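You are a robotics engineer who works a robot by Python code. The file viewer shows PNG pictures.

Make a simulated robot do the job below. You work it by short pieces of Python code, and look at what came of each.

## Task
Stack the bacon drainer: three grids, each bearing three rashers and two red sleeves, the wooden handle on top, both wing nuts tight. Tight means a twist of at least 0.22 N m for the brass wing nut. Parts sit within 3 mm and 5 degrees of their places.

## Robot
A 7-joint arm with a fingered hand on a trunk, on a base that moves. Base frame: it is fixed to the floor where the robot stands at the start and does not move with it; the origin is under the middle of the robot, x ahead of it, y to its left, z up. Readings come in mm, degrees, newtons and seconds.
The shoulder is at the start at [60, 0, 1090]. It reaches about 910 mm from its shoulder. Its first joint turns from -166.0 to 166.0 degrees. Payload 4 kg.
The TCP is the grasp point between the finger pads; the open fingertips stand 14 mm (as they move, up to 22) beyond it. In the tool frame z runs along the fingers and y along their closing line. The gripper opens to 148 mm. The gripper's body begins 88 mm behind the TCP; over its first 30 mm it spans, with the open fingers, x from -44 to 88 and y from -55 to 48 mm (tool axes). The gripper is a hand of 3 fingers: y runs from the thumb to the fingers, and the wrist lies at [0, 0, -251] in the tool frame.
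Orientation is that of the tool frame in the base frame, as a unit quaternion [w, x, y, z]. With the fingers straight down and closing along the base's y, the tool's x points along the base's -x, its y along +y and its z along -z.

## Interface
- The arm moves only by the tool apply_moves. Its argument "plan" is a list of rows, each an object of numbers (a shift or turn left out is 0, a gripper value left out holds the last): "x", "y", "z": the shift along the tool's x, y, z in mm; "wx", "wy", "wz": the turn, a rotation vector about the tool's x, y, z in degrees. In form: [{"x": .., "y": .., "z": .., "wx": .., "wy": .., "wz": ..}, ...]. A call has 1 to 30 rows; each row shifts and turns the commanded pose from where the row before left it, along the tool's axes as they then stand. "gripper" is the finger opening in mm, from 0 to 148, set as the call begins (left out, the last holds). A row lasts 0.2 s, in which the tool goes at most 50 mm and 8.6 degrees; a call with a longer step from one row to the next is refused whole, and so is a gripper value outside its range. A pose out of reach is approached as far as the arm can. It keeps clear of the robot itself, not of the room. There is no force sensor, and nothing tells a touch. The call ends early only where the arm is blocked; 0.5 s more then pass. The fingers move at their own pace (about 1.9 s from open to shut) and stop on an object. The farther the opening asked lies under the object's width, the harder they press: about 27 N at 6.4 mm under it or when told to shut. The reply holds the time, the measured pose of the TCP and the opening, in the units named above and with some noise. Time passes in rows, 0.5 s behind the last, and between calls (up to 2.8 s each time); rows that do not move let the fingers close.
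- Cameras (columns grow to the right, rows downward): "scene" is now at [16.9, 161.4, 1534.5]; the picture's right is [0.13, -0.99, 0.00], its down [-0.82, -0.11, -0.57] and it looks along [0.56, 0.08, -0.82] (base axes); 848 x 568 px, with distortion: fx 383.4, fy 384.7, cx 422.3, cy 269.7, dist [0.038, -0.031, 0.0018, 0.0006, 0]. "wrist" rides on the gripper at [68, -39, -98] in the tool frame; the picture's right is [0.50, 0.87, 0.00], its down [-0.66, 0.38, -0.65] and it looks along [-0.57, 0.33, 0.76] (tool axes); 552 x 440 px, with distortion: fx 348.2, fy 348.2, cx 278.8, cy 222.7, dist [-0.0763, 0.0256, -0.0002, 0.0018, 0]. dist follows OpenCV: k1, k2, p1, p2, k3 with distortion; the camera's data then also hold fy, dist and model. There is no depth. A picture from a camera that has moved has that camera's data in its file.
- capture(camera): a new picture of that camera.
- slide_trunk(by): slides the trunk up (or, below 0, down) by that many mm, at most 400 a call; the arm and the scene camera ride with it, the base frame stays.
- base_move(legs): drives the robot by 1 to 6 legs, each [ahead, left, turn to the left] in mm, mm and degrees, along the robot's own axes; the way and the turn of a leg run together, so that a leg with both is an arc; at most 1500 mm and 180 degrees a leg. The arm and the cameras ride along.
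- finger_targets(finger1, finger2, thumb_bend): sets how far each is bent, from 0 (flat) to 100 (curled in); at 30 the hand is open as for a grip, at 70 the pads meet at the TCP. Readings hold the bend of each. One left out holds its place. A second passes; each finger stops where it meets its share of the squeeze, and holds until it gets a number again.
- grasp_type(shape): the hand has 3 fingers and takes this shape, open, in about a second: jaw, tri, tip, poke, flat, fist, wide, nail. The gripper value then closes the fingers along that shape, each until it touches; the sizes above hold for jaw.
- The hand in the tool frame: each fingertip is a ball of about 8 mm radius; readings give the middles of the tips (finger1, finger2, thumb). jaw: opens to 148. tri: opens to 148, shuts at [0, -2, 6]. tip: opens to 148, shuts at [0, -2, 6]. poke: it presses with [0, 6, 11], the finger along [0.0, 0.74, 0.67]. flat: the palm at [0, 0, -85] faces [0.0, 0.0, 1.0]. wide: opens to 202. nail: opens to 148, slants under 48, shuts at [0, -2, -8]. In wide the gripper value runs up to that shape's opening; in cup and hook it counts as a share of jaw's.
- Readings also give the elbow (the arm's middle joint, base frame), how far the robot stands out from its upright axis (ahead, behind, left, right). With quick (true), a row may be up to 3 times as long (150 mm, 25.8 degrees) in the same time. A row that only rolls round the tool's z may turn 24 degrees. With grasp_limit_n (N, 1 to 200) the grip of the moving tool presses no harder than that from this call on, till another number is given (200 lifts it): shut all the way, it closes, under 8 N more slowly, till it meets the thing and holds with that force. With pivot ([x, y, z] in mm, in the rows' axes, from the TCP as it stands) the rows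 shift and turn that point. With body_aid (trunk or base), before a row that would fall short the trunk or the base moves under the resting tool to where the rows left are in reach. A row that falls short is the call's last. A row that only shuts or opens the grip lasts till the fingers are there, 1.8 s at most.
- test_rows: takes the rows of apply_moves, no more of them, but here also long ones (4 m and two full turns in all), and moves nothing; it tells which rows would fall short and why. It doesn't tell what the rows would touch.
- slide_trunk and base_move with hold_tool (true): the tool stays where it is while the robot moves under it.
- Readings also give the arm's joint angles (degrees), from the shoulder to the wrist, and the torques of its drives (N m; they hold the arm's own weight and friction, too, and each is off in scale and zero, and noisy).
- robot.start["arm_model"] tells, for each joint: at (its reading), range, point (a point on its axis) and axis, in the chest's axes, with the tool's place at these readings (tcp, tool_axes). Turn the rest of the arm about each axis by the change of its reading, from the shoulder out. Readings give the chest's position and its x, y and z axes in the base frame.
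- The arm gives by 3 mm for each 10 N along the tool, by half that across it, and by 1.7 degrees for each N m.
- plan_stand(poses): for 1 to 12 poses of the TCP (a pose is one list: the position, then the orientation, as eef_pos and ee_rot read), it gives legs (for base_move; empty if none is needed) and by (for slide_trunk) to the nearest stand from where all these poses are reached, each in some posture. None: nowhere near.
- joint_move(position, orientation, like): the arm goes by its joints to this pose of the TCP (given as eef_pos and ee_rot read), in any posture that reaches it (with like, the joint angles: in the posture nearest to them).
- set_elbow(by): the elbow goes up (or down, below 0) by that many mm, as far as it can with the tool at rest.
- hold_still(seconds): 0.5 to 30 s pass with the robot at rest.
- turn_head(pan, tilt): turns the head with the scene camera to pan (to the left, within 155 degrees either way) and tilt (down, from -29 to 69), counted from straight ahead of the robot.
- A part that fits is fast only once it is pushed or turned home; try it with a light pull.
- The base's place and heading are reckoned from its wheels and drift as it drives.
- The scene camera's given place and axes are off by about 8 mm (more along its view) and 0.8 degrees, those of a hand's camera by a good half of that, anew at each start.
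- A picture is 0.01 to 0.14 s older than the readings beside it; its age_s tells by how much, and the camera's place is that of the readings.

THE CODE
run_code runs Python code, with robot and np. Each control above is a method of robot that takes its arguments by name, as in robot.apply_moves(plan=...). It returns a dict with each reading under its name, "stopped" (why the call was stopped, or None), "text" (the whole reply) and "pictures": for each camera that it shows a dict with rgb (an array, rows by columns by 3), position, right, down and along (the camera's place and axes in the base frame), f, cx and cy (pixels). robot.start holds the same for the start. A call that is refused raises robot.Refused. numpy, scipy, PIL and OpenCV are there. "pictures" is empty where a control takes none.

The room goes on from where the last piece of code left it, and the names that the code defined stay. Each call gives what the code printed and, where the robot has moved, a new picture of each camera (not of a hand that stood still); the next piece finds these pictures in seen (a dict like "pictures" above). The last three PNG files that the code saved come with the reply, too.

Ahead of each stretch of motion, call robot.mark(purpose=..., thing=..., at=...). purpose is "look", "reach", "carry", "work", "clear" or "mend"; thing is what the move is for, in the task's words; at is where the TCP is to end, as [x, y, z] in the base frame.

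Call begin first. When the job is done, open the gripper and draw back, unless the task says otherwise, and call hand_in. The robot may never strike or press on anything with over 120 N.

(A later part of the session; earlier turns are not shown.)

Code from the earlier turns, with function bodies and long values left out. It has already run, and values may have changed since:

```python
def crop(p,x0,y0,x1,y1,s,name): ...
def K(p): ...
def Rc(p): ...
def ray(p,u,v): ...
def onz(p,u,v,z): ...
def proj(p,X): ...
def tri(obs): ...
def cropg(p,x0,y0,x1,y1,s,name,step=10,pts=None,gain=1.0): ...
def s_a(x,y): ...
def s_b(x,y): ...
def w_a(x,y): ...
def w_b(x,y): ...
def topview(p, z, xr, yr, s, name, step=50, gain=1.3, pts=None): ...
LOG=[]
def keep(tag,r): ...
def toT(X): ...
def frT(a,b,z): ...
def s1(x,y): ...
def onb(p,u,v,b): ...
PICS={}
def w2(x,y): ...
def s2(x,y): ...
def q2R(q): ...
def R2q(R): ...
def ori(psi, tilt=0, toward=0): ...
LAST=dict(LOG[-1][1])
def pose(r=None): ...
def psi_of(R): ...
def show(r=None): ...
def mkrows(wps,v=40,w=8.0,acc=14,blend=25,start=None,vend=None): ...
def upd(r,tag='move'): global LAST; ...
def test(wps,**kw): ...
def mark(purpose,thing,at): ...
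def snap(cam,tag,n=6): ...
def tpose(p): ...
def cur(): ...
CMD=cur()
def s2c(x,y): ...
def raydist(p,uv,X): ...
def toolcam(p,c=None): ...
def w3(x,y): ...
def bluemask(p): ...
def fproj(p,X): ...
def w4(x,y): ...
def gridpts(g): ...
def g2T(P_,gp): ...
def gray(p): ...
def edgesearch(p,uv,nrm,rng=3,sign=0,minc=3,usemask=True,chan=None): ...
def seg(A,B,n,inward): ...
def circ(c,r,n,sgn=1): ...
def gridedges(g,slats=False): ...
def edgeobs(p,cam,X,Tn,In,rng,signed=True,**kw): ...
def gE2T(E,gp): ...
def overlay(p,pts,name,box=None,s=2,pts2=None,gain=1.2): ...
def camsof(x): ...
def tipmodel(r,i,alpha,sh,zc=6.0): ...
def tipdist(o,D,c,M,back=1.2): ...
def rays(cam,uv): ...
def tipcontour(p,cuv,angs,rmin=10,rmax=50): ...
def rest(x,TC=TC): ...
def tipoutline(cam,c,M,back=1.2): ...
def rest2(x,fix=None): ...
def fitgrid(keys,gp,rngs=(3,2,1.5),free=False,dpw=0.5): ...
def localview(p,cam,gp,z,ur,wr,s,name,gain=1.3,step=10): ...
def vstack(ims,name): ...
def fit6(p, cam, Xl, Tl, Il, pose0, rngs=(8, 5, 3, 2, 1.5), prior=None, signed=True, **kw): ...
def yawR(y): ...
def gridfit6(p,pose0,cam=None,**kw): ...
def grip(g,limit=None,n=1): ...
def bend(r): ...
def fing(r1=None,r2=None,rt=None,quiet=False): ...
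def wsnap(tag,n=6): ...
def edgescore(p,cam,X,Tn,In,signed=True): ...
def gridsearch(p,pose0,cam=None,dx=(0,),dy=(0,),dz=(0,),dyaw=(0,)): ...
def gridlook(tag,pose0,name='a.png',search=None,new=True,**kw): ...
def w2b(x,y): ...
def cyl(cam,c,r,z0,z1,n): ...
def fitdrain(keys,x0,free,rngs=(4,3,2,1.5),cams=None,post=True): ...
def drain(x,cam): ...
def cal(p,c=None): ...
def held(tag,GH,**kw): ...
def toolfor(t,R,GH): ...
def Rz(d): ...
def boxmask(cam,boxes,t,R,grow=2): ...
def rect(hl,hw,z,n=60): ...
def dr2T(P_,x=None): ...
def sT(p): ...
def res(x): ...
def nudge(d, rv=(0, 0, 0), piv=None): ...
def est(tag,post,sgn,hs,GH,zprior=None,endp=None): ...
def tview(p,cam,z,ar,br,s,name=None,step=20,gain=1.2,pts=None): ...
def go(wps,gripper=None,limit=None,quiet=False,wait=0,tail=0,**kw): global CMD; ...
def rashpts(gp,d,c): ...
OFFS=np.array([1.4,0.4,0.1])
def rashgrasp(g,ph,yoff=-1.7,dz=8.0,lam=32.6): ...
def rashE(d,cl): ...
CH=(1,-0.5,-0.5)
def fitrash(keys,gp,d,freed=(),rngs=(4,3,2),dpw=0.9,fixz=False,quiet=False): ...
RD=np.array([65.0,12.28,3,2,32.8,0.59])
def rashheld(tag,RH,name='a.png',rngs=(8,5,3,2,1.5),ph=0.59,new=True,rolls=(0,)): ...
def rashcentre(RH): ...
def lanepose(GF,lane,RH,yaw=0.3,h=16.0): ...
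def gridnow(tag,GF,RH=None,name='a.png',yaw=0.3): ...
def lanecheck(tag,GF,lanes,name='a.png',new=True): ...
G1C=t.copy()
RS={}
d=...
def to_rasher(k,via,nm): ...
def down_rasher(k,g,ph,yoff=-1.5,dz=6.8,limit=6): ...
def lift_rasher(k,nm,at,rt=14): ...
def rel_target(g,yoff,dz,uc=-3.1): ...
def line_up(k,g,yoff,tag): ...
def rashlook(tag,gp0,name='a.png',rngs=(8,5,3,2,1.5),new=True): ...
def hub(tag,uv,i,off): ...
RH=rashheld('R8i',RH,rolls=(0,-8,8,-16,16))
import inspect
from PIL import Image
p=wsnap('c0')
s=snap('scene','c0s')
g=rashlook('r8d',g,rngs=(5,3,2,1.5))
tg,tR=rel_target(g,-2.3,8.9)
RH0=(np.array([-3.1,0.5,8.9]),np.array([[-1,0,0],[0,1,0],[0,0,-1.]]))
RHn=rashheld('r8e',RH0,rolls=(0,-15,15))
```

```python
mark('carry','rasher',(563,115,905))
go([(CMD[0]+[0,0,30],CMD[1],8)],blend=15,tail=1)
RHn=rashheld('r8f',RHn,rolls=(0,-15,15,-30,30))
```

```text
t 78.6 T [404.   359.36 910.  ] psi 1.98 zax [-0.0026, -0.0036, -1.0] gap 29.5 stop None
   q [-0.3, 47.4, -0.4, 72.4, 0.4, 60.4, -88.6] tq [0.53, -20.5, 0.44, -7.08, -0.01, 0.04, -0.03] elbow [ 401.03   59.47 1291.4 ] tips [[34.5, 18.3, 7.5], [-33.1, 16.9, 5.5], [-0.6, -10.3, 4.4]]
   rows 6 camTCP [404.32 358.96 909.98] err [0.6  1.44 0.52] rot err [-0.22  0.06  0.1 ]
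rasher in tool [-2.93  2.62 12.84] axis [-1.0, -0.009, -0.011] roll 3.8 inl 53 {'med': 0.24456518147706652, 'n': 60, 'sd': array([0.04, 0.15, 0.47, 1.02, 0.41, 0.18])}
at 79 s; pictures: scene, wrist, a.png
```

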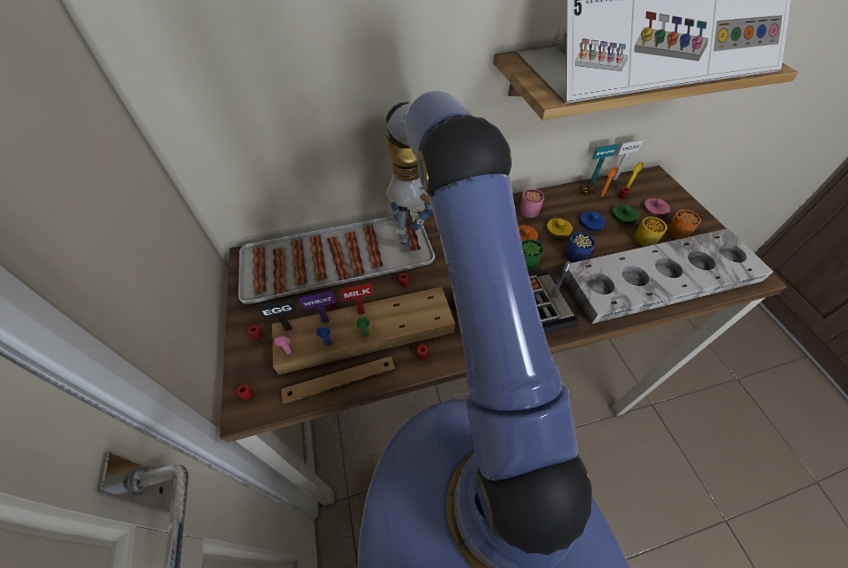

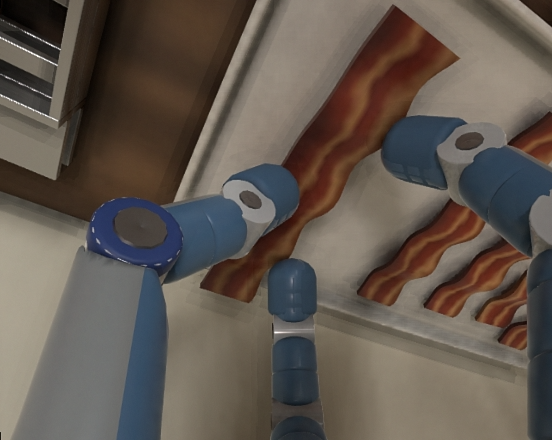

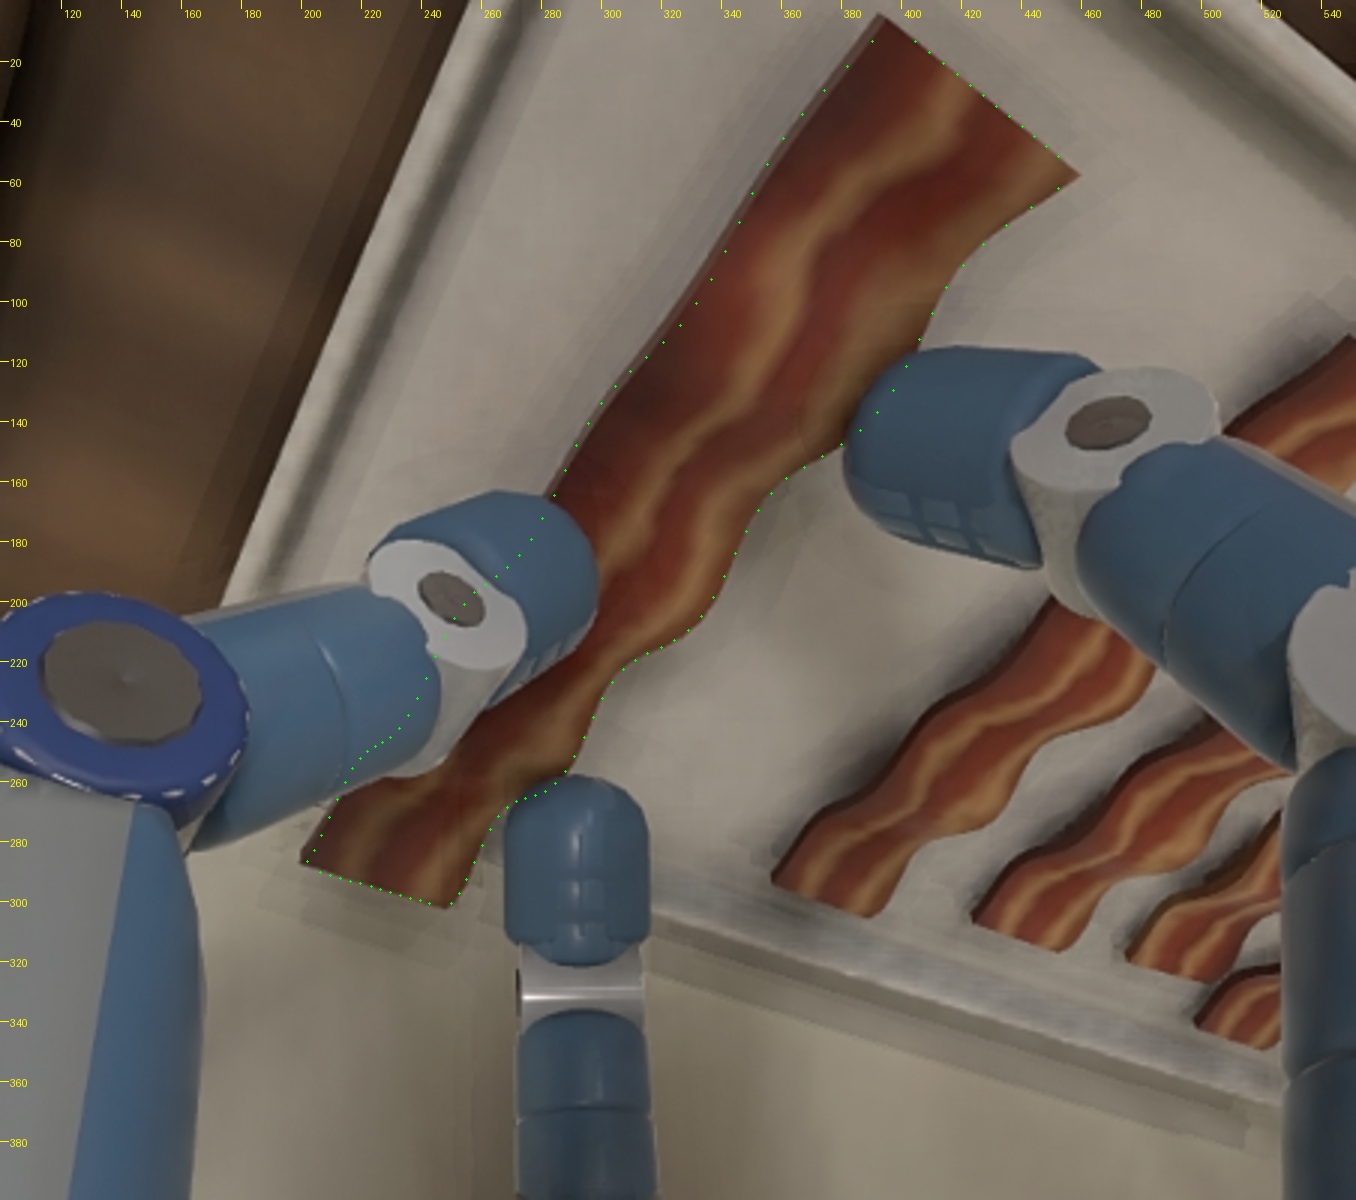

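```python
print(G1C)
RH=RHn
tg,tR=lanepose(G1C,0,RH)
print(tg,psi_of(tR))
mark('carry','rasher',tg)
wps=[(np.array([425,305,948.]),ori(15),22),(np.array([550,205,946.]),ori(80),30),(tg+[0,0,14],tR,22)]
go(wps,tail=1)
RH=rashheld('r8g',RH,rolls=(0,-15,15),name=None)
t,yw=gridnow('r8g',G1C,RH)
```

```text
[563.34 114.13 880.32]
[559.04 111.33 904.22] 89.20252314670375
t 82.9 T [561.93 114.13 918.2 ] psi 89.01 zax [0.0008, -0.0044, -1.0] gap 30.1 stop None
   q [3.9, 18.8, -24.7, 124.6, 12.3, 39.0, -38.4] tq [0.35, -11.29, -0.51, -5.48, 0.04, 0.04, 0.01] elbow [ 426.34  -74.29 1398.8 ] tips [[32.7, 19.1, 6.0], [-31.8, 18.8, 5.9], [0.3, -13.1, 5.9]]
   rows 19 camTCP [561.89 113.78 916.78] err [ 2.85  2.44 -1.44] rot err [-0.12  0.03  0.25]
rasher in tool [-0.45  0.48 14.59] axis [-0.999, 0.004, -0.033] roll 28.2 inl 6 {'med': 0.1743682121600357, 'n': 6, 'sd': array([ 4.52,  2.33,  4.36, 13.28,  4.37,  4.99])}
grid (command frame) [562.18 112.33 882.75] yaw 0.38 {'med': 0.10638692303434438, 'n': 105, 'sd': array([0.06, 0.03, 0.09, 0.12, 0.07, 0.06])}
  rasher in grid [-1.23 -2.   35.57] yaw 0.88
at 83 s; pictures: scene, wrist, a.png
```

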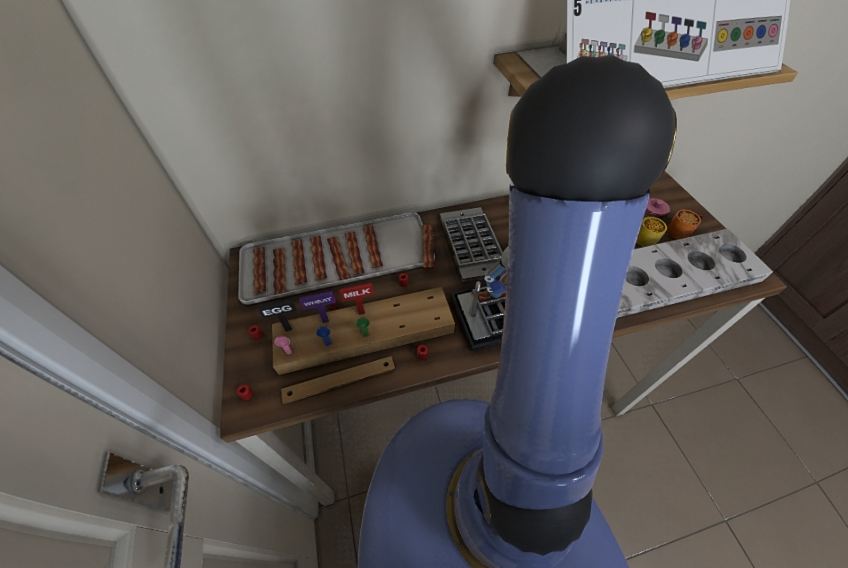

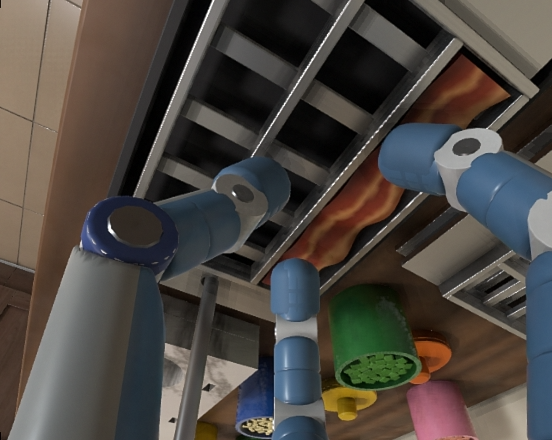

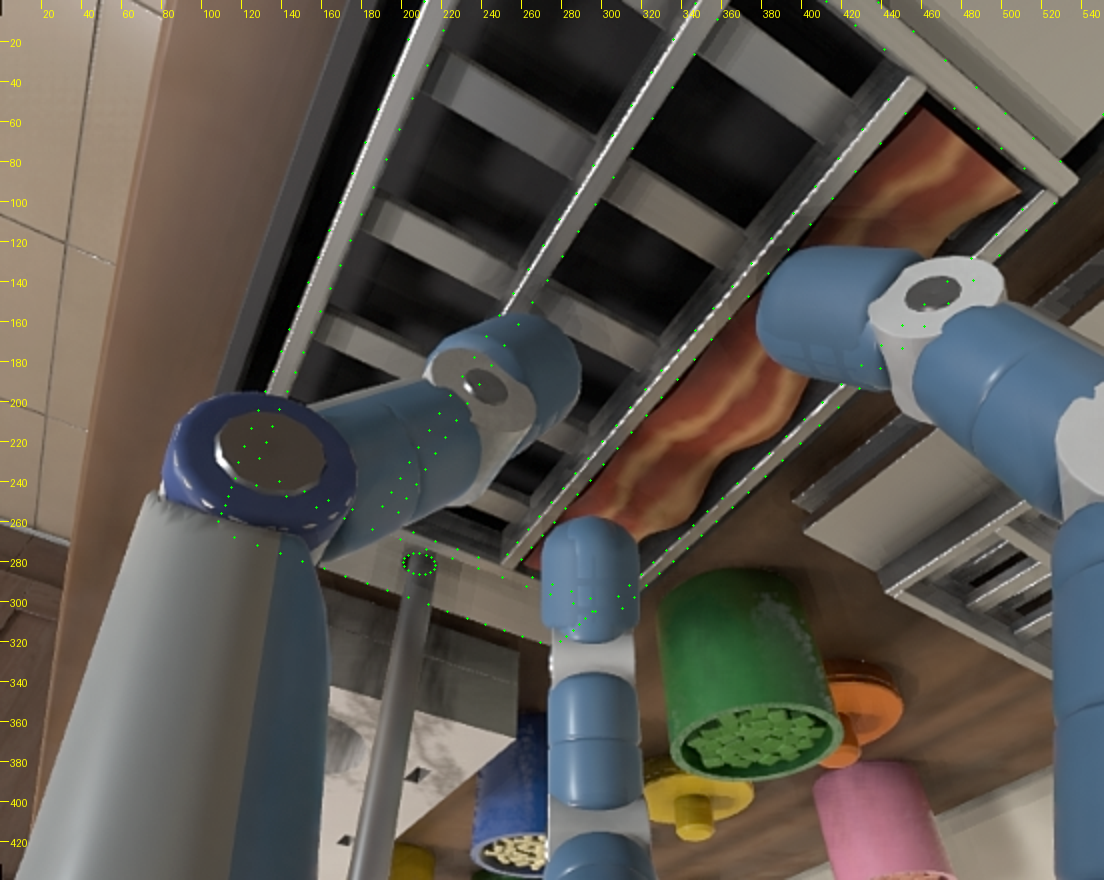

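```python
s=snap('scene','c1s',12); im=Image.fromarray(s['rgb']).crop((360,195,480,295)).resize((1200,1000),Image.BICUBIC); im.save('a.png')
for i,(tag,r,_) in enumerate(LOG):
    if r.get('t',0)>25: print(i,r['t'],r['shape'],r['finger_gap'],r['bend'],r['fingertips'],toT(r['eef_pos']).round(1),r['joint torques'][1],r['joint torques'][3])
print(list(PICS.keys()))
```

```text
20 25.9 fingers 42.1 [55.0, 55.0, 59.0] [[29.3, 20.3, 7.0], [-30.3, 19.6, 4.7], [0.5, -28.7, 5.5]] [573.6 119.1 892.9] -10.92 -4.0
21 28.4 jaw 70.8 [51.0, 51.0, 51.0] [[38.7, 21.6, 5.5], [-38.2, 22.1, 6.2], [-0.2, -43.2, 5.5]] [568.3 123.4 940.3] -11.09 -5.86
22 31.3 jaw 58.3 [54.0, 54.0, 54.0] [[31.9, 18.3, 6.3], [-32.0, 19.3, 5.8], [-0.1, -36.4, 6.3]] [401.3 346.6 913.1] -20.76 -6.5
23 32.1 fingers 39.9 [54.0, 54.0, 60.0] [[31.9, 18.3, 6.3], [-32.0, 19.3, 5.8], [0.2, -26.2, 5.2]] [401.5 346.5 913.5] -20.27 -6.68
24 33.3 fingers 39.9 [54.0, 54.0, 60.0] [[31.9, 18.3, 6.3], [-32.0, 19.3, 5.8], [0.2, -26.2, 5.2]] [398.1 344.7 880.6] -20.13 -6.28
25 34.6 fingers 34.5 [53.0, 53.0, 66.0] [[32.7, 20.9, 7.0], [-32.1, 20.9, 6.0], [-0.6, -17.1, 5.8]] [398.6 343.9 880.2] -19.88 -5.55
26 35.7 fingers 32.1 [54.0, 54.0, 65.0] [[32.9, 18.8, 7.1], [-33.4, 19.6, 5.4], [0.1, -15.3, 4.6]] [401.  336.4 912.6] -19.51 -6.86
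27 39.7 fingers 32.2 [54.0, 54.0, 65.0] [[33.0, 18.3, 5.9], [-33.4, 19.6, 5.4], [-0.3, -16.7, 5.6]] [559.1 144.9 920.8] -12.96 -5.68
28 40.8 fingers 32.2 [54.0, 54.0, 65.0] [[33.0, 18.3, 5.9], [-33.4, 19.6, 5.4], [-0.3, -16.7, 5.6]] [559.7 146.7 906.7] -13.46 -5.45
29 44.2 jaw 66.7 [52.0, 52.0, 52.0] [[35.3, 20.8, 5.3], [-35.1, 20.2, 4.5], [-0.1, -42.1, 6.0]] [557.8 155.7 944.3] -12.14 -5.66
30 47.6 jaw 58.7 [54.0, 54.0, 54.0] [[32.4, 18.7, 6.5], [-31.8, 18.9, 6.0], [-0.5, -38.1, 5.1]] [356.4 358.7 907.7] -21.43 -6.56
31 48.8 jaw 58.6 [54.0, 54.0, 54.0] [[32.4, 18.7, 6.5], [-31.8, 18.9, 6.0], [-0.5, -38.1, 5.1]] [352.  356.8 879.1] -19.37 -5.24
32 50.0 fingers 47.5 [54.0, 54.0, 59.0] [[32.4, 18.7, 6.5], [-32.9, 18.8, 5.9], [0.2, -34.6, 8.9]] [354.1 356.4 881.3] -16.4 -5.11
33 51.3 fingers 45.6 [54.0, 54.0, 60.0] [[32.4, 18.7, 6.5], [-32.9, 18.8, 5.9], [0.2, -32.5, 8.9]] [357.1 345.9 913.8] -21.12 -6.5
34 52.2 fingers 40.4 [54.0, 54.0, 60.0] [[32.4, 18.7, 6.5], [-32.9, 18.8, 5.9], [0.1, -25.9, 6.4]] [357.2 345.5 914.3] -20.23 -6.66
35 53.6 fingers 40.1 [54.0, 54.0, 60.0] [[32.4, 18.7, 6.5], [-32.6, 18.5, 5.7], [0.1, -25.9, 6.4]] [351.  356.6 878.9] -20.47 -5.76
36 55.3 fingers 40.2 [54.0, 54.0, 60.0] [[32.4, 18.7, 6.5], [-32.9, 18.9, 5.0], [0.1, -25.9, 6.4]] [403.2 364.4 903.5] -21.46 -6.4
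37 56.0 fingers 40.2 [54.0, 54.0, 60.0] [[32.4, 18.7, 6.5], [-32.9, 18.9, 5.0], [0.1, -25.9, 6.4]] [405.  370.3 893.2] -21.83 -6.4
38 57.1 fingers 40.2 [54.0, 54.0, 60.0] [[32.4, 18.7, 6.5], [-32.9, 18.9, 5.0], [0.1, -25.9, 6.4]] [405.  367.4 879.1] -21.82 -6.4
39 57.5 fingers 40.2 [54.0, 54.0, 60.0] [[32.4, 18.7, 6.5], [-32.9, 18.9, 5.0], [0.1, -25.9, 6.4]] [405.  367.4 879.1] -20.89 -6.94
40 58.8 fingers 34.7 [53.0, 53.0, 66.0] [[33.1, 21.0, 5.9], [-33.3, 21.4, 5.9], [0.2, -16.4, 6.9]] [405.  367.5 879.1] -21.34 -6.45
41 60.1 fingers 33.5 [54.0, 54.0, 66.0] [[32.7, 18.8, 5.8], [-33.1, 18.8, 5.6], [0.2, -16.4, 6.9]] [408.7 355.1 915.7] -20.43 -7.11
42 61.0 nail 146.8 [31.0, 31.0, 31.0] [[68.6, 40.6, 7.2], [-69.2, 39.7, 6.6], [0.5, -78.6, 8.0]] [408.9 355.  915.6] -20.55 -6.75
43 63.6 nail 45.6 [63.0, 64.0, 50.0] [[23.7, 14.2, -9.0], [-24.9, 14.4, -9.0], [0.3, -31.2, -6.9]] [408.9 355.  915.6] -20.62 -6.75
44 65.0 nail 46.1 [62.0, 62.0, 50.0] [[25.8, 14.9, -8.1], [-24.7, 15.3, -7.9], [-0.1, -30.4, -7.9]] [397.9 376.3 880.2] -21.56 -6.78
45 66.4 nail 43.1 [62.0, 62.0, 51.0] [[25.8, 14.9, -8.1], [-24.7, 15.3, -7.9], [-0.5, -29.5, -8.4]] [394.6 374.8 868.1] -20.75 -5.64
46 67.5 nail 28.5 [69.0, 70.0, 52.0] [[17.1, 10.0, -8.4], [-14.2, 9.5, -8.7], [0.2, -28.2, -7.8]] [394.3 374.6 868. ] -21.14 -6.26
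47 69.0 nail 23.3 [74.0, 75.0, 49.0] [[8.1, 3.9, -6.7], [-5.7, 1.7, -7.1], [-0.1, -31.6, -7.6]] [395.1 374.6 889.6] -21.22 -6.93
48 70.2 nail 22.2 [74.0, 75.0, 49.0] [[5.0, 2.8, -7.2], [-4.5, 0.9, -7.6], [-0.1, -31.6, -7.6]] [402.2 355.8 912.9] -20.31 -7.02
49 71.1 jaw 141.2 [32.0, 31.0, 32.0] [[67.8, 38.8, 7.1], [-67.9, 40.3, 7.0], [-0.3, -80.6, 6.9]] [402.1 356.  912.9] -20.84 -6.67
50 72.5 fingers 97.4 [37.0, 37.0, 33.0] [[58.7, 34.7, 10.8], [-57.6, 33.4, 11.2], [-0.6, -62.1, 11.9]] [402.1 356.  912.9] -20.69 -6.75
51 74.0 jaw 66.9 [53.0, 53.0, 51.0] [[34.9, 20.3, 5.8], [-33.8, 19.7, 6.7], [-0.1, -43.9, 5.2]] [404.6 356.9 891.2] -21.3 -6.5
52 74.9 fingers 38.8 [54.0, 54.0, 61.0] [[31.7, 17.7, 6.8], [-31.3, 18.5, 6.0], [0.4, -25.2, 7.2]] [404.5 356.8 891.3] -20.85 -6.6
53 76.0 fingers 38.8 [54.0, 54.0, 61.0] [[31.7, 17.7, 6.8], [-31.3, 18.5, 6.0], [0.4, -25.2, 7.2]] [404.  359.4 879.4] -21.14 -6.27
54 77.3 fingers 33.0 [53.0, 53.0, 67.0] [[33.2, 20.8, 6.4], [-32.9, 20.2, 6.2], [0.3, -14.0, 5.7]] [403.5 358.3 880.6] -18.59 -5.65
55 78.6 fingers 29.5 [53.0, 54.0, 67.0] [[34.5, 18.3, 7.5], [-33.1, 16.9, 5.5], [-0.6, -10.3, 4.4]] [404.  359.4 910. ] -20.5 -7.08
56 82.9 fingers 30.1 [54.0, 54.0, 67.0] [[32.7, 19.1, 6.0], [-31.8, 18.8, 5.9], [0.3, -13.1, 5.9]] [561.9 114.1 918.2] -11.29 -5.48
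['W2', 'S2', 'W3', 'S3', 'W4', 'S4', 'W5', 'W6', 'W7', 'W8', 'W9', 'W10', 'W11', 'S11', 'W12', 'S12', 'W13', 'S13', 'W14', 'W15', 'W16', 'S16', 'W17', 'W18', 'W19', 'W20', 'S20', 'W21', 'W22', 'W23', 'R8a', 'R8b', 'R8c', 'R8a2', 'S24', 'R8a3', 'R8a4', 'R8b2', 'R8d', 'R8e', 'R8f', 'R8g', 'R8h', 'R8i', 'R8j', 'c0', 'c0s', 'r8d', 'r8e', 'r8f', 'r8g', 'c1s']
at 83 s; pictures: a.png
```

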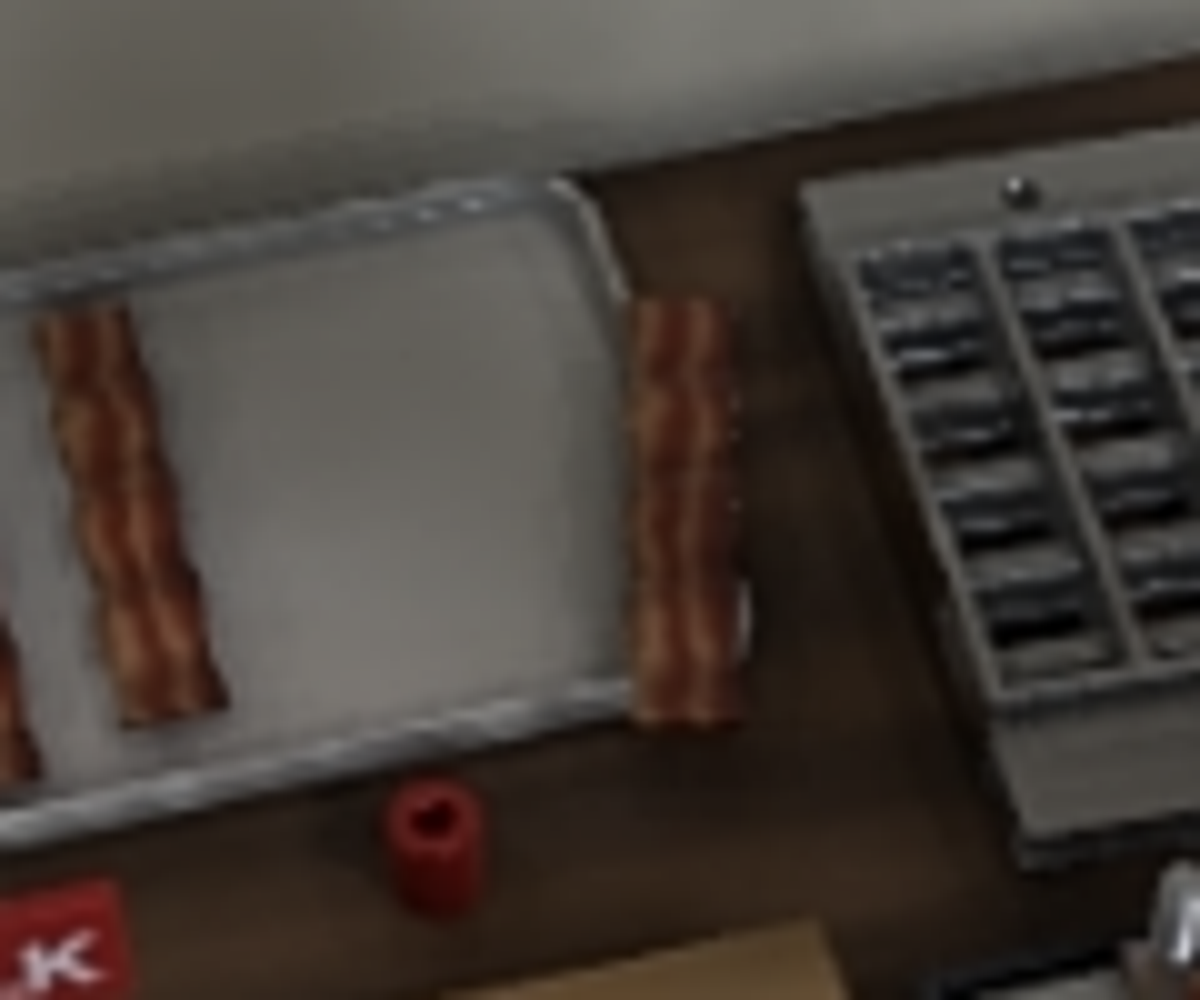

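```python
ims=[]
for k in ['R8f','R8g','R8h','R8i','R8j','W20']:
    p=PICS[k]; print(k,p['rd']['t'],p['rd']['shape'],p['rd']['fingertips'],p['tp'][0] if 'tp' in p else None)
    ims.append(np.array(Image.fromarray(p['rgb']).crop((130,0,530,400)).resize((640,640),Image.LANCZOS)))
Image.fromarray(np.vstack([np.hstack(ims[:3]),np.hstack(ims[3:])])).save('a.png')
for k in ['W18','W19','W20','W21','W22']:
    p=PICS[k]; print(k,p['rd']['t'],p['rd']['shape'],p['rd']['fingertips'])
```

```text
R8f 65.0 nail [[25.8, 14.9, -8.1], [-24.7, 15.3, -7.9], [-0.1, -30.4, -7.9]] [398.41 374.97 880.31]
R8g 66.4 nail [[25.8, 14.9, -8.1], [-24.7, 15.3, -7.9], [-0.5, -29.5, -8.4]] [394.91 373.96 865.51]
R8h 67.5 nail [[17.1, 10.0, -8.4], [-14.2, 9.5, -8.7], [0.2, -28.2, -7.8]] [395.99 374.64 867.23]
R8i 69.0 nail [[8.1, 3.9, -6.7], [-5.7, 1.7, -7.1], [-0.1, -31.6, -7.6]] [394.42 375.38 890.28]
R8j 72.5 fingers [[58.7, 34.7, 10.8], [-57.6, 33.4, 11.2], [-0.6, -62.1, 11.9]] [403.4 354.4 912.1]
W20 35.7 fingers [[32.9, 18.8, 7.1], [-33.4, 19.6, 5.4], [0.1, -15.3, 4.6]] [401.16 336.37 911.93]
W18 33.3 fingers [[31.9, 18.3, 6.3], [-32.0, 19.3, 5.8], [0.2, -26.2, 5.2]]
W19 35.7 fingers [[32.9, 18.8, 7.1], [-33.4, 19.6, 5.4], [0.1, -15.3, 4.6]]
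W20 35.7 fingers [[32.9, 18.8, 7.1], [-33.4, 19.6, 5.4], [0.1, -15.3, 4.6]]
W21 39.7 fingers [[33.0, 18.3, 5.9], [-33.4, 19.6, 5.4], [-0.3, -16.7, 5.6]]
W22 40.8 fingers [[33.0, 18.3, 5.9], [-33.4, 19.6, 5.4], [-0.3, -16.7, 5.6]]
at 83 s; pictures: a.png
```

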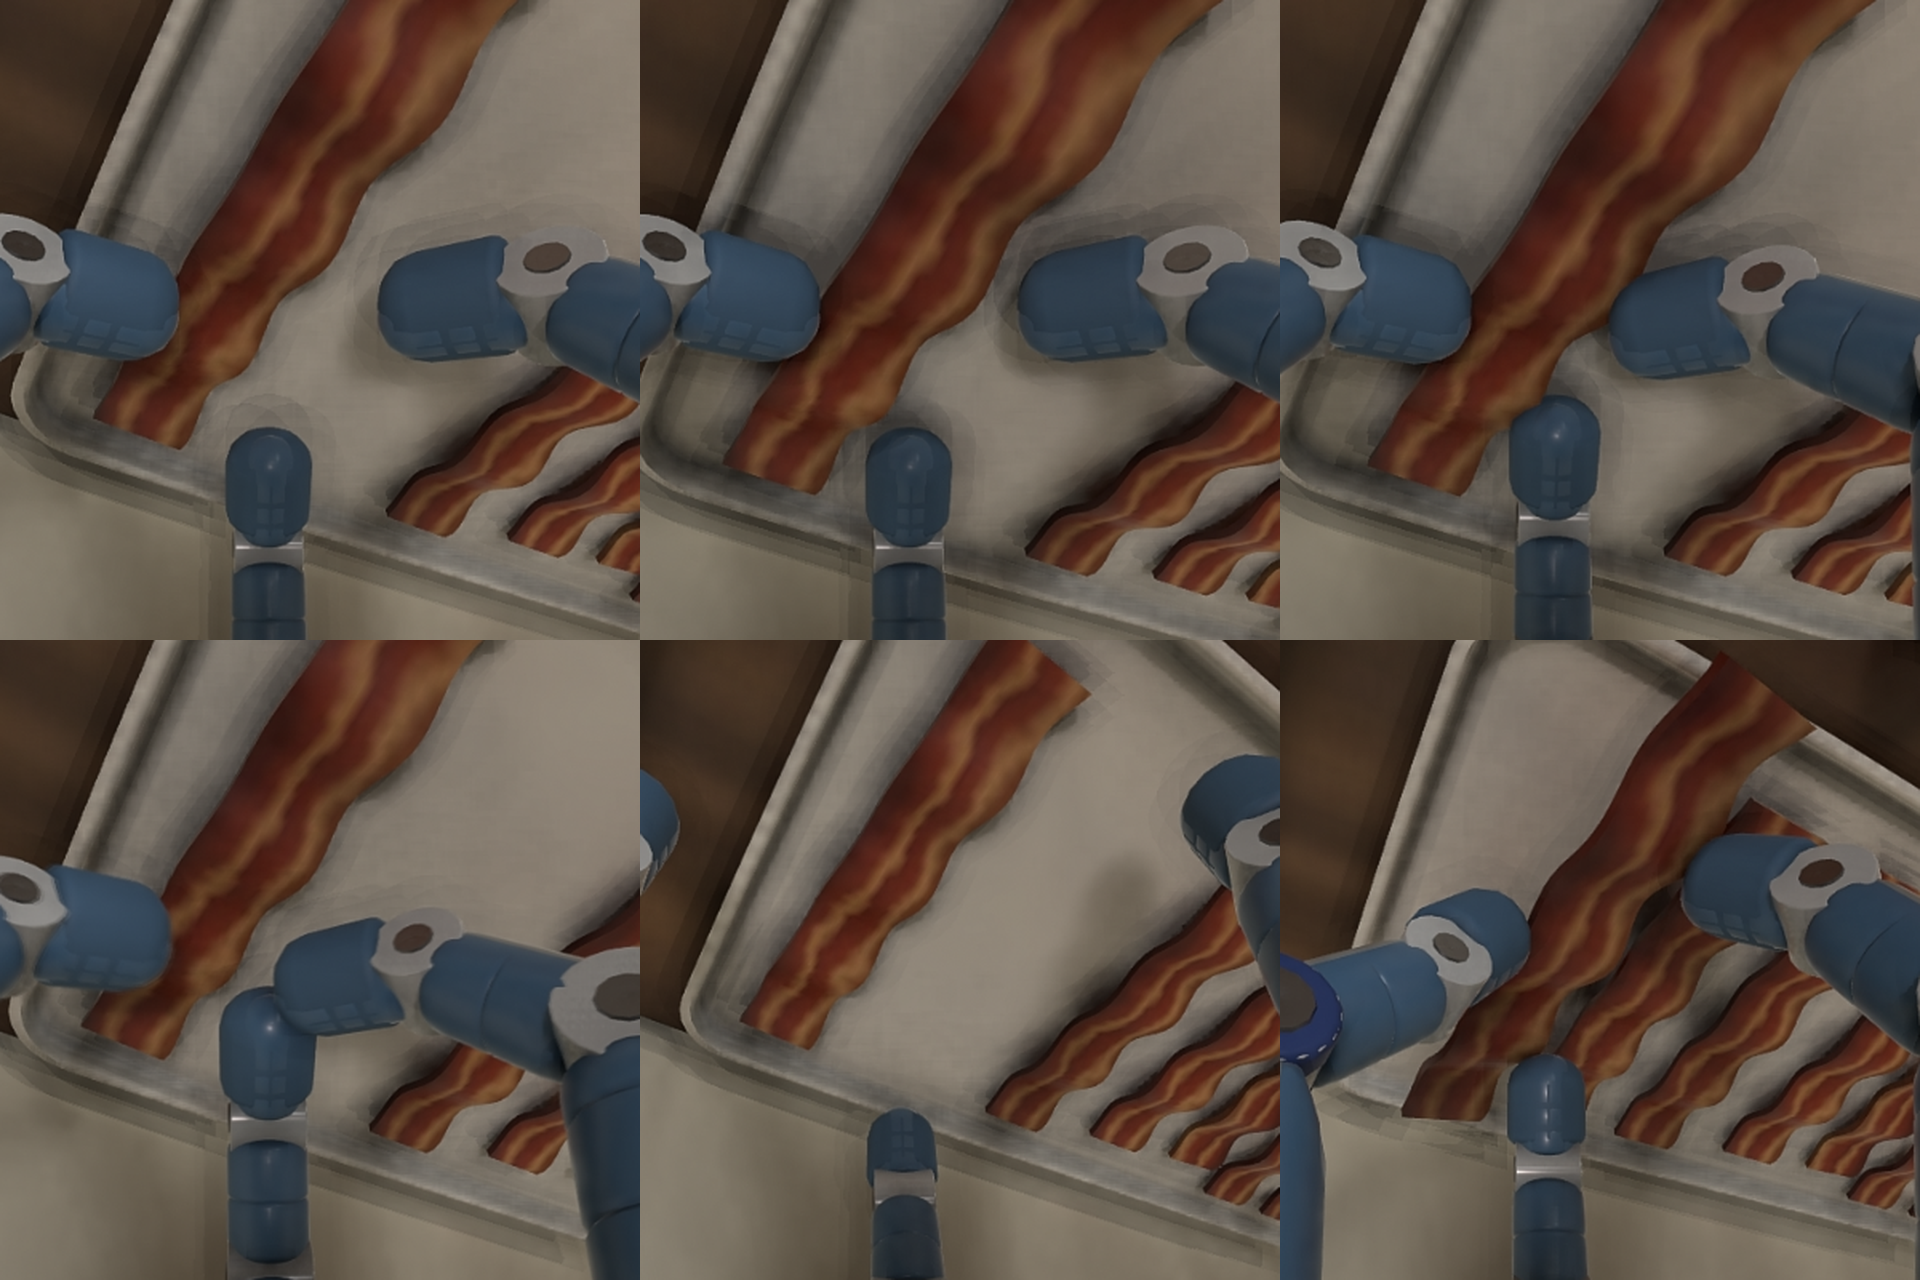

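```python
import cv2
ims=[]
for k in ['W20','W22','r8e','r8f']:
    p=PICS[k]; print(k,p['rd']['fingertips'])
    R0=np.array([[-1,0,0],[0,1,0],[0,0,-1.]])
    t,R=rashheld(k,(np.array([-3,2,9.]),R0),name=None,new=False,rolls=(0,-15,15,-25,25))
    print('   edges top',t+R@[0,12,0],t+R@[0,-12,0],'bottom',t+R@[0,12,-8],t+R@[0,-12,-8])
    cam=toolcam(p); im=np.array(Image.fromarray(p['rgb']).crop((180,80,480,330)).resize((900,750),Image.LANCZOS))
    C=np.array(cam['position']) if isinstance(cam,dict) else None
    for tip in p['rd']['fingertips']:
        c=np.array(tip,float); v=c-C; v/=np.linalg.norm(v); e1=np.cross(v,[0,0,1]); e1/=np.linalg.norm(e1); e2=np.cross(v,e1)
        P=np.array([c+8*(np.cos(a)*e1+np.sin(a)*e2) for a in np.linspace(0,6.28,40)])
        for q in fproj(cam,P): cv2.circle(im,(int((q[0]-180+.5)*3),int((q[1]-80+.5)*3)),1,(255,255,0),-1)
    ims.append(im)
Image.fromarray(np.vstack([np.hstack(ims[:2]),np.hstack(ims[2:])])).save('a.png')
```

```text
W20 [[32.9, 18.8, 7.1], [-33.4, 19.6, 5.4], [0.1, -15.3, 4.6]]
rasher in tool [-1.72  4.64 10.12] axis [-1.0, 0.007, 0.004] roll 17.0 inl 59 {'med': 0.1619914920002079, 'n': 63, 'sd': array([0.04, 0.14, 0.29, 0.43, 0.28, 0.15])}
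   edges top [-1.62 16.12 13.63] [-1.82 -6.84  6.62] bottom [-1.61 13.78 21.28] [-1.8  -9.17 14.27]
W22 [[33.0, 18.3, 5.9], [-33.4, 19.6, 5.4], [-0.3, -16.7, 5.6]]
rasher in tool [-3.2   0.62  9.3 ] axis [-1.0, -0.021, 0.006] roll -24.5 inl 2 {'med': 0.02597808298595804, 'n': 2, 'sd': array([ 4.72,  3.72,  3.81, 29.63,  3.89,  4.16])}
   edges top [-3.46 11.53  4.32] [ -2.95 -10.3   14.28] bottom [-3.48 14.85 11.6 ] [-2.97 -6.98 21.56]
r8e [[33.2, 20.8, 6.4], [-32.9, 20.2, 6.2], [0.3, -14.0, 5.7]]
rasher in tool [-3.29  5.07  9.93] axis [-1.0, -0.005, -0.006] roll 1.1 inl 54 {'med': 0.2101053300141759, 'n': 72, 'sd': array([0.03, 0.13, 0.32, 0.57, 0.3 , 0.14])}
   edges top [-3.35 17.07 10.16] [-3.22 -6.92  9.71] bottom [-3.4  16.92 18.16] [-3.27 -7.07 17.71]
r8f [[34.5, 18.3, 7.5], [-33.1, 16.9, 5.5], [-0.6, -10.3, 4.4]]
rasher in tool [-2.93  2.61 12.86] axis [-1.0, -0.009, -0.012] roll 3.7 inl 54 {'med': 0.24543231538473914, 'n': 61, 'sd': array([0.04, 0.15, 0.46, 0.97, 0.4 , 0.18])}
   edges top [-3.04 14.59 13.63] [-2.82 -9.36 12.09] bottom [-3.13 14.07 21.61] [-2.91 -9.88 20.07]
at 83 s; pictures: a.png
```

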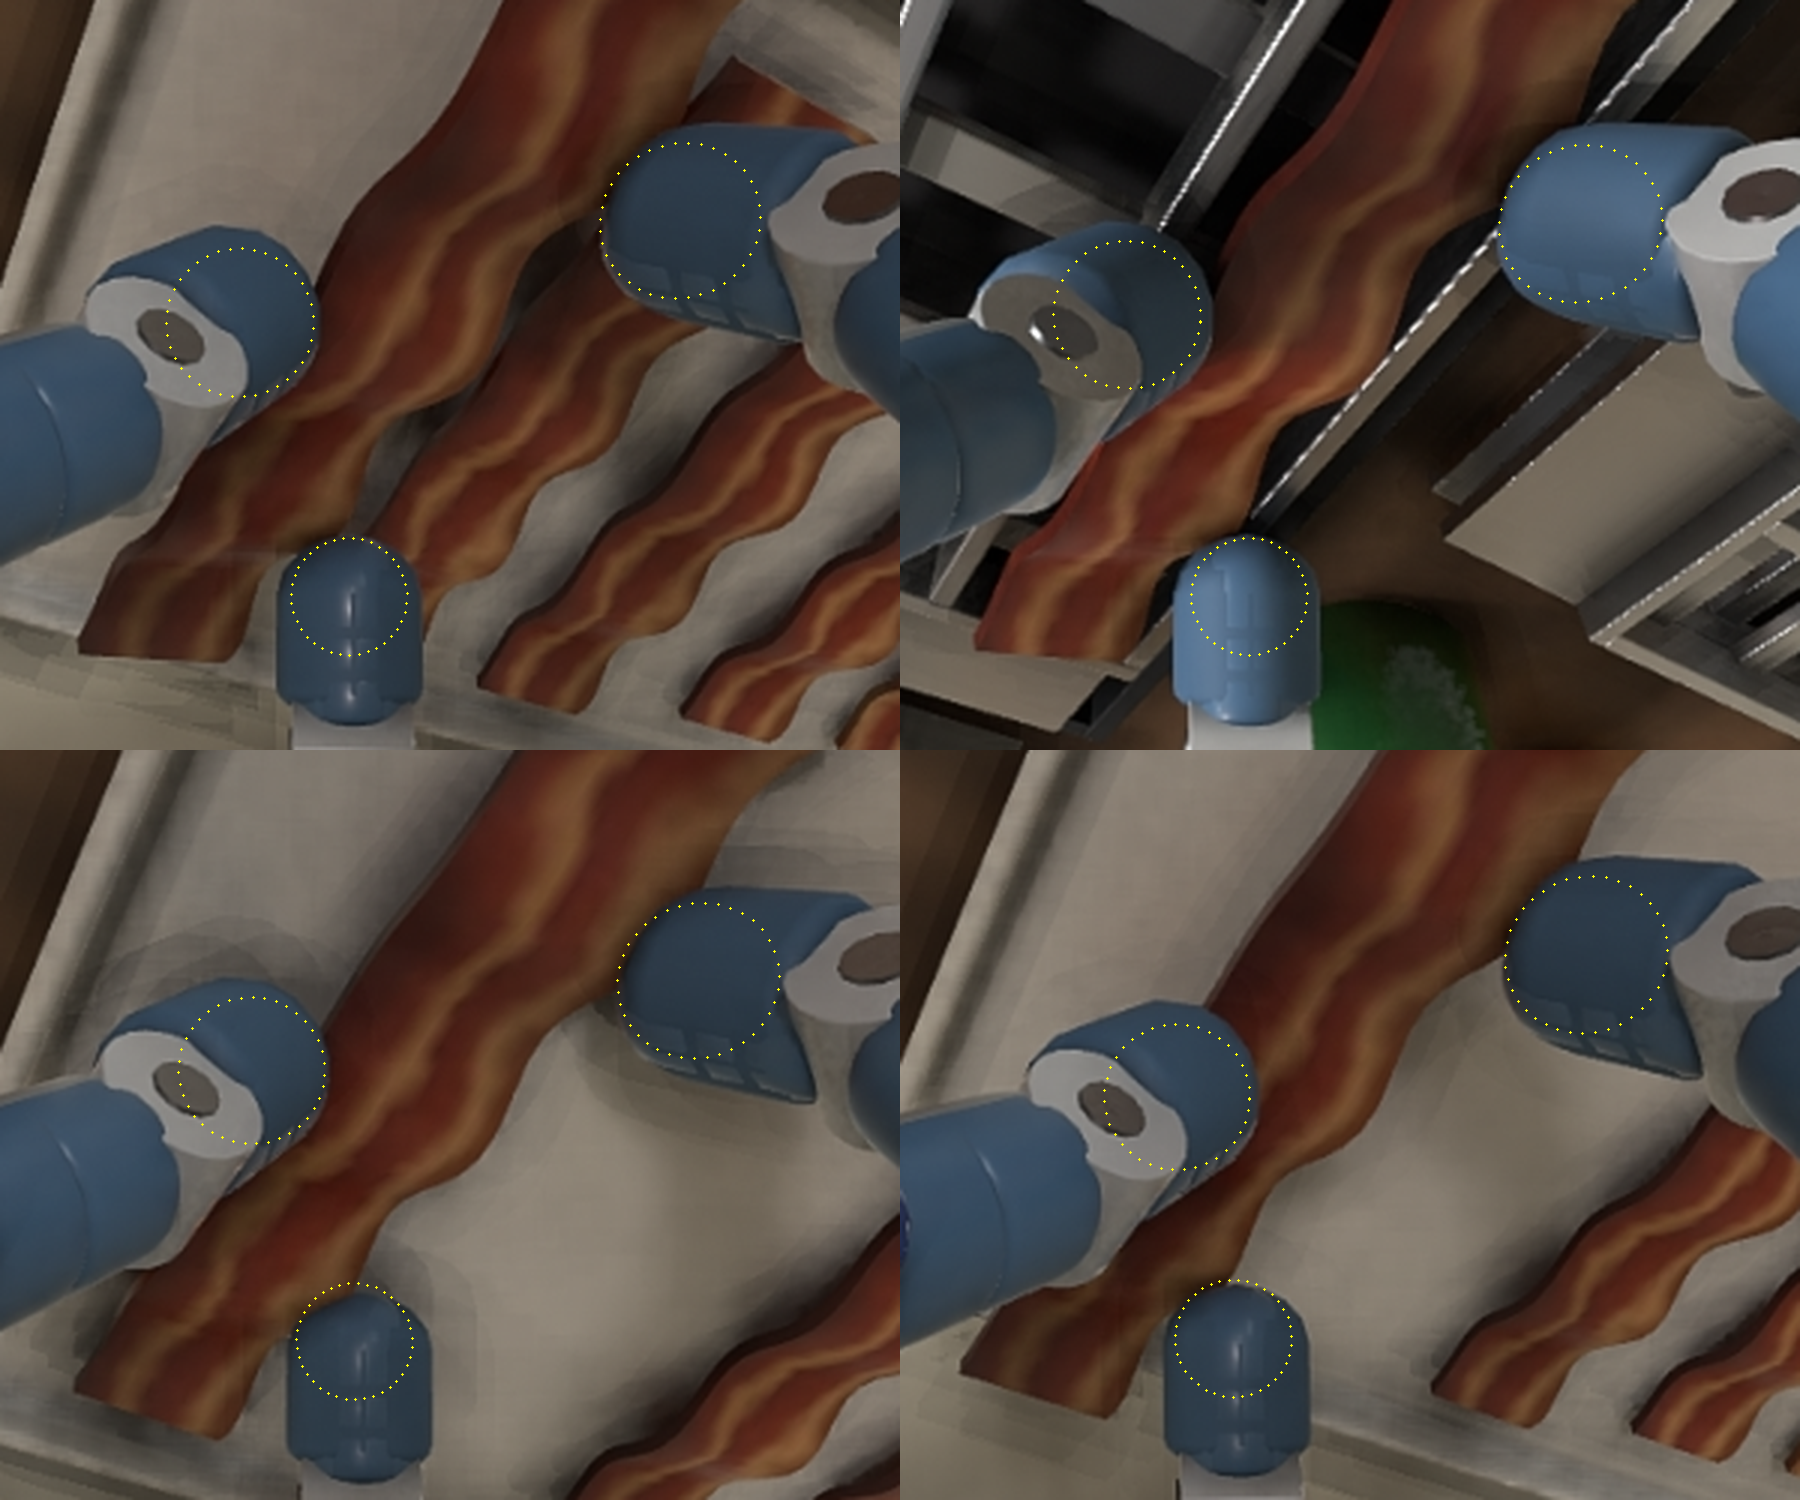

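```python
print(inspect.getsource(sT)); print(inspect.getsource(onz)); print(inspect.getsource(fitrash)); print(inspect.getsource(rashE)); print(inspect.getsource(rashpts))
s=PICS['c1s']; scn=sT(s)
P=np.array([onz(scn,(u/10+360-.5,v/10+195-.5),874) for u,v in [(632,298),(730,297),(637,725),(742,722)]]); print(P,P.mean(0))
d=(P[0]+P[1]-P[2]-P[3])/2; print(np.linalg.norm(d),np.degrees(np.arctan2(d[0],d[1])))
P7=np.array([onz(scn,(u/10+360-.5,v/10+195-.5),865) for u,v in [(35,315),(125,305),(122,727),(230,707)]]); print(P7.mean(0),RS[7]); d=(P7[0]+P7[1]-P7[2]-P7[3])/2; print(np.linalg.norm(d),np.degrees(np.arctan2(d[0],d[1])))
print(yawR(10),ori(10))
```

```text
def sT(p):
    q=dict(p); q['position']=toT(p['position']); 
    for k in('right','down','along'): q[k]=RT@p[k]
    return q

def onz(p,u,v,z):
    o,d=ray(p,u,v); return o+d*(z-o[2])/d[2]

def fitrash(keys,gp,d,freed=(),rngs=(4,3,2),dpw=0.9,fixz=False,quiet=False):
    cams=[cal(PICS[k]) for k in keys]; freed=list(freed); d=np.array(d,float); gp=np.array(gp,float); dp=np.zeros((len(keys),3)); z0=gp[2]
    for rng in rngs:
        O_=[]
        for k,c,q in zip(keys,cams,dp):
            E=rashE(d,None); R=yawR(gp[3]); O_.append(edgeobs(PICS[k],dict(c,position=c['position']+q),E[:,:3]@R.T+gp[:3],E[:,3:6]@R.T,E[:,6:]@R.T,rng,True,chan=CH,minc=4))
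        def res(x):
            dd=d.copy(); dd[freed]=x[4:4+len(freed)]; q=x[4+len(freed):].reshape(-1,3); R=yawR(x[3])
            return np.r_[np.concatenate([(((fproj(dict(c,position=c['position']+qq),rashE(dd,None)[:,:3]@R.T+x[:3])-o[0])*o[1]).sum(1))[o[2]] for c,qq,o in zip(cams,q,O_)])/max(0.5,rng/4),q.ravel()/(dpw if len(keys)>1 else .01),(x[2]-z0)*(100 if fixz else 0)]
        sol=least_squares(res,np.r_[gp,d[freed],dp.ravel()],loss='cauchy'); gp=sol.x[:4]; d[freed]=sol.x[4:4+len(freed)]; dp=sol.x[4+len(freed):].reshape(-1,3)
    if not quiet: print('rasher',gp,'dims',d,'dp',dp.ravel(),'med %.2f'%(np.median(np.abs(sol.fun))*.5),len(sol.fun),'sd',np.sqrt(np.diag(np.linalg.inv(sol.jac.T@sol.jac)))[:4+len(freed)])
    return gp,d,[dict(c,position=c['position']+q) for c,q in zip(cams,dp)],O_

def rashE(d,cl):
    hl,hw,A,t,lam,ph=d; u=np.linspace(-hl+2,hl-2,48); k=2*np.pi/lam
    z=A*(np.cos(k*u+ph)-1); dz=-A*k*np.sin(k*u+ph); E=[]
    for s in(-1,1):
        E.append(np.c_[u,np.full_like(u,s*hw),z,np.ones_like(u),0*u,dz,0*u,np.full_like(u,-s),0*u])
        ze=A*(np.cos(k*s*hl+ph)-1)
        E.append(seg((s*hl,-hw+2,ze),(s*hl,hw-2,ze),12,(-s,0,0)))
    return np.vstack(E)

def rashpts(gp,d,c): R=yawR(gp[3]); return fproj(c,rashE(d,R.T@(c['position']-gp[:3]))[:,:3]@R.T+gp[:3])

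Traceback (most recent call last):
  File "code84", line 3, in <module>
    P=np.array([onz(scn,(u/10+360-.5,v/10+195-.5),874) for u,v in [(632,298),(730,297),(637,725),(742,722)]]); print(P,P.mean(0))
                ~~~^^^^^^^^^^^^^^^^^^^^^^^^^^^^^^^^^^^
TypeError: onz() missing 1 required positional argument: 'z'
at 83 s; pictures: none, as the robot has not moved
```

```python
P=np.array([onz(scn,u/10+360-.5,v/10+195-.5,874) for u,v in [(632,298),(730,297),(637,725),(742,722)]]); print(P,P.mean(0))
d=(P[0]+P[1]-P[2]-P[3])/2; print(np.linalg.norm(d),np.degrees(np.arctan2(d[0],d[1])))
P7=np.array([onz(scn,u/10+360-.5,v/10+195-.5,865) for u,v in [(35,315),(125,305),(122,727),(230,707)]]); print(P7.mean(0),RS[7]); d=(P7[0]+P7[1]-P7[2]-P7[3])/2; print(np.linalg.norm(d),np.degrees(np.arctan2(d[0],d[1])))
print(yawR(10),ori(10)); print(RS)
```

```text
[[446.83 384.27 874.  ]
 [469.85 378.28 874.  ]
 [412.83 256.91 874.  ]
 [435.49 251.54 874.  ]] [441.25 317.75 874.  ]
131.570380584098 15.058255920265413
[316.55 359.17 865.  ] (array([314.61, 358.89, 869.7 ,  -0.62]), np.float64(0.5555694185842726))
131.30398333432527 0.9514344685060298
[[ 0.17 -0.98  0.  ]
 [ 0.98  0.17  0.  ]
 [ 0.    0.    1.  ]] [[-0.98  0.17  0.  ]
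 [ 0.17  0.98  0.  ]
 [ 0.    0.   -1.  ]]
{8: (array([357.52, 359.49, 869.7 ,  -0.77]), np.float64(0.49448906421135363)), 7: (array([314.61, 358.89, 869.7 ,  -0.62]), np.float64(0.5555694185842726)), 6: (array([267.23, 348.36, 869.7 ,  -0.65]), np.float64(0.46352992867093074)), 5: (array([231.12, 343.13, 869.7 ,  -5.54]), np.float64(0.5959656813562472)), 4: (array([185.57, 356.34, 869.7 ,  -0.65]), np.float64(0.7040721918409347)), 3: (array([142.35, 355.44, 869.7 ,  -0.49]), np.float64(0.5819738767259378)), 2: (array([ 99.47, 339.93, 869.7 ,   0.86]), np.float64(0.557855488405952)), 1: (array([ 55.79, 354.55, 869.7 ,  -1.02]), np.float64(0.4234808685121119))}
at 83 s; pictures: none, as the robot has not moved
```

```python
g=np.array([440,317.5,879.5,13.7])
tg,tR=rel_target(g,-4.5,23,uc=-2)
mark('mend','rasher',rel_target(g,-4.5,4.5,uc=-2)[0])
wps=[(np.array([552,190,948.]),ori(82),30),(np.array([470,285,940.]),ori(28),35),(tg+[0,0,8],tR,25),(tg,tR,10)]
go(wps,gripper=54,limit=10,tail=1)
p=wsnap('r8h'); p['tp_meas']=p['tp']; p['tp']=(CMD[0]+OFFS,p['tp'][1])
R0=np.array([[-1,0,0],[0,1,0],[0,0,-1.]])
def rashsearch(tag,t0,name='a.png',dy=(-6,-3,0,3,6),dx=(0,),new=False,rolls=(0,)):
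    import io,contextlib
    if new: wsnap(tag)
    p=PICS[tag]; cam=toolcam(p); E=rashE(RD,None); best=None
    for x in dx:
      for y in dy:
        with contextlib.redirect_stdout(io.StringIO()): t,R=rashheld(tag,(np.array(t0,float)+[x,y,0],R0),name=None,new=False,rolls=rolls,rngs=(6,4,3,2,1.5))
        q,n,ok=edgeobs(p,cam,E[:,:3]@R.T+t,E[:,3:6]@R.T,E[:,6:]@R.T,2,True,chan=CH,minc=4); s=(np.abs(((fproj(cam,E[:,:3]@R.T+t)-q)*n).sum(1))[ok]<0.6).sum()
        if best is None or s>best[0]: best=(s,t,R)
    return rashheld(tag,best[1:],name=name,new=False,rngs=(3,2,1.5))
RHn=rashsearch('r8h',(-2,-4.5,23),dx=(-3,3))
```

```text
t 87.6 T [433.07 318.15 902.8 ] psi 13.57 zax [0.001, -0.0017, -1.0] gap 53.0 stop None
   q [-10.8, 42.9, -20.8, 85.8, 17.1, 54.4, -1.6] tq [0.42, -19.26, -2.0, -5.96, 0.11, -0.07, -0.05] elbow [ 367.52   43.48 1313.  ] tips [[30.5, 16.6, 5.3], [-30.3, 17.1, 5.8], [-0.2, -34.8, 5.2]]
   rows 23 camTCP [434.13 318.73 901.72] err [ 0.37  2.51 -0.68] rot err [ 0.12 -0.21  0.12]
rasher in tool [-15.04 -10.73  22.67] axis [-0.97, 0.185, 0.158] roll 1.8 inl 11 {'med': 0.04930847928256519, 'n': 15, 'sd': array([4.36, 0.83, 4.05, 1.08, 2.62, 0.94])}
at 88 s; pictures: scene, wrist, a.png
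```

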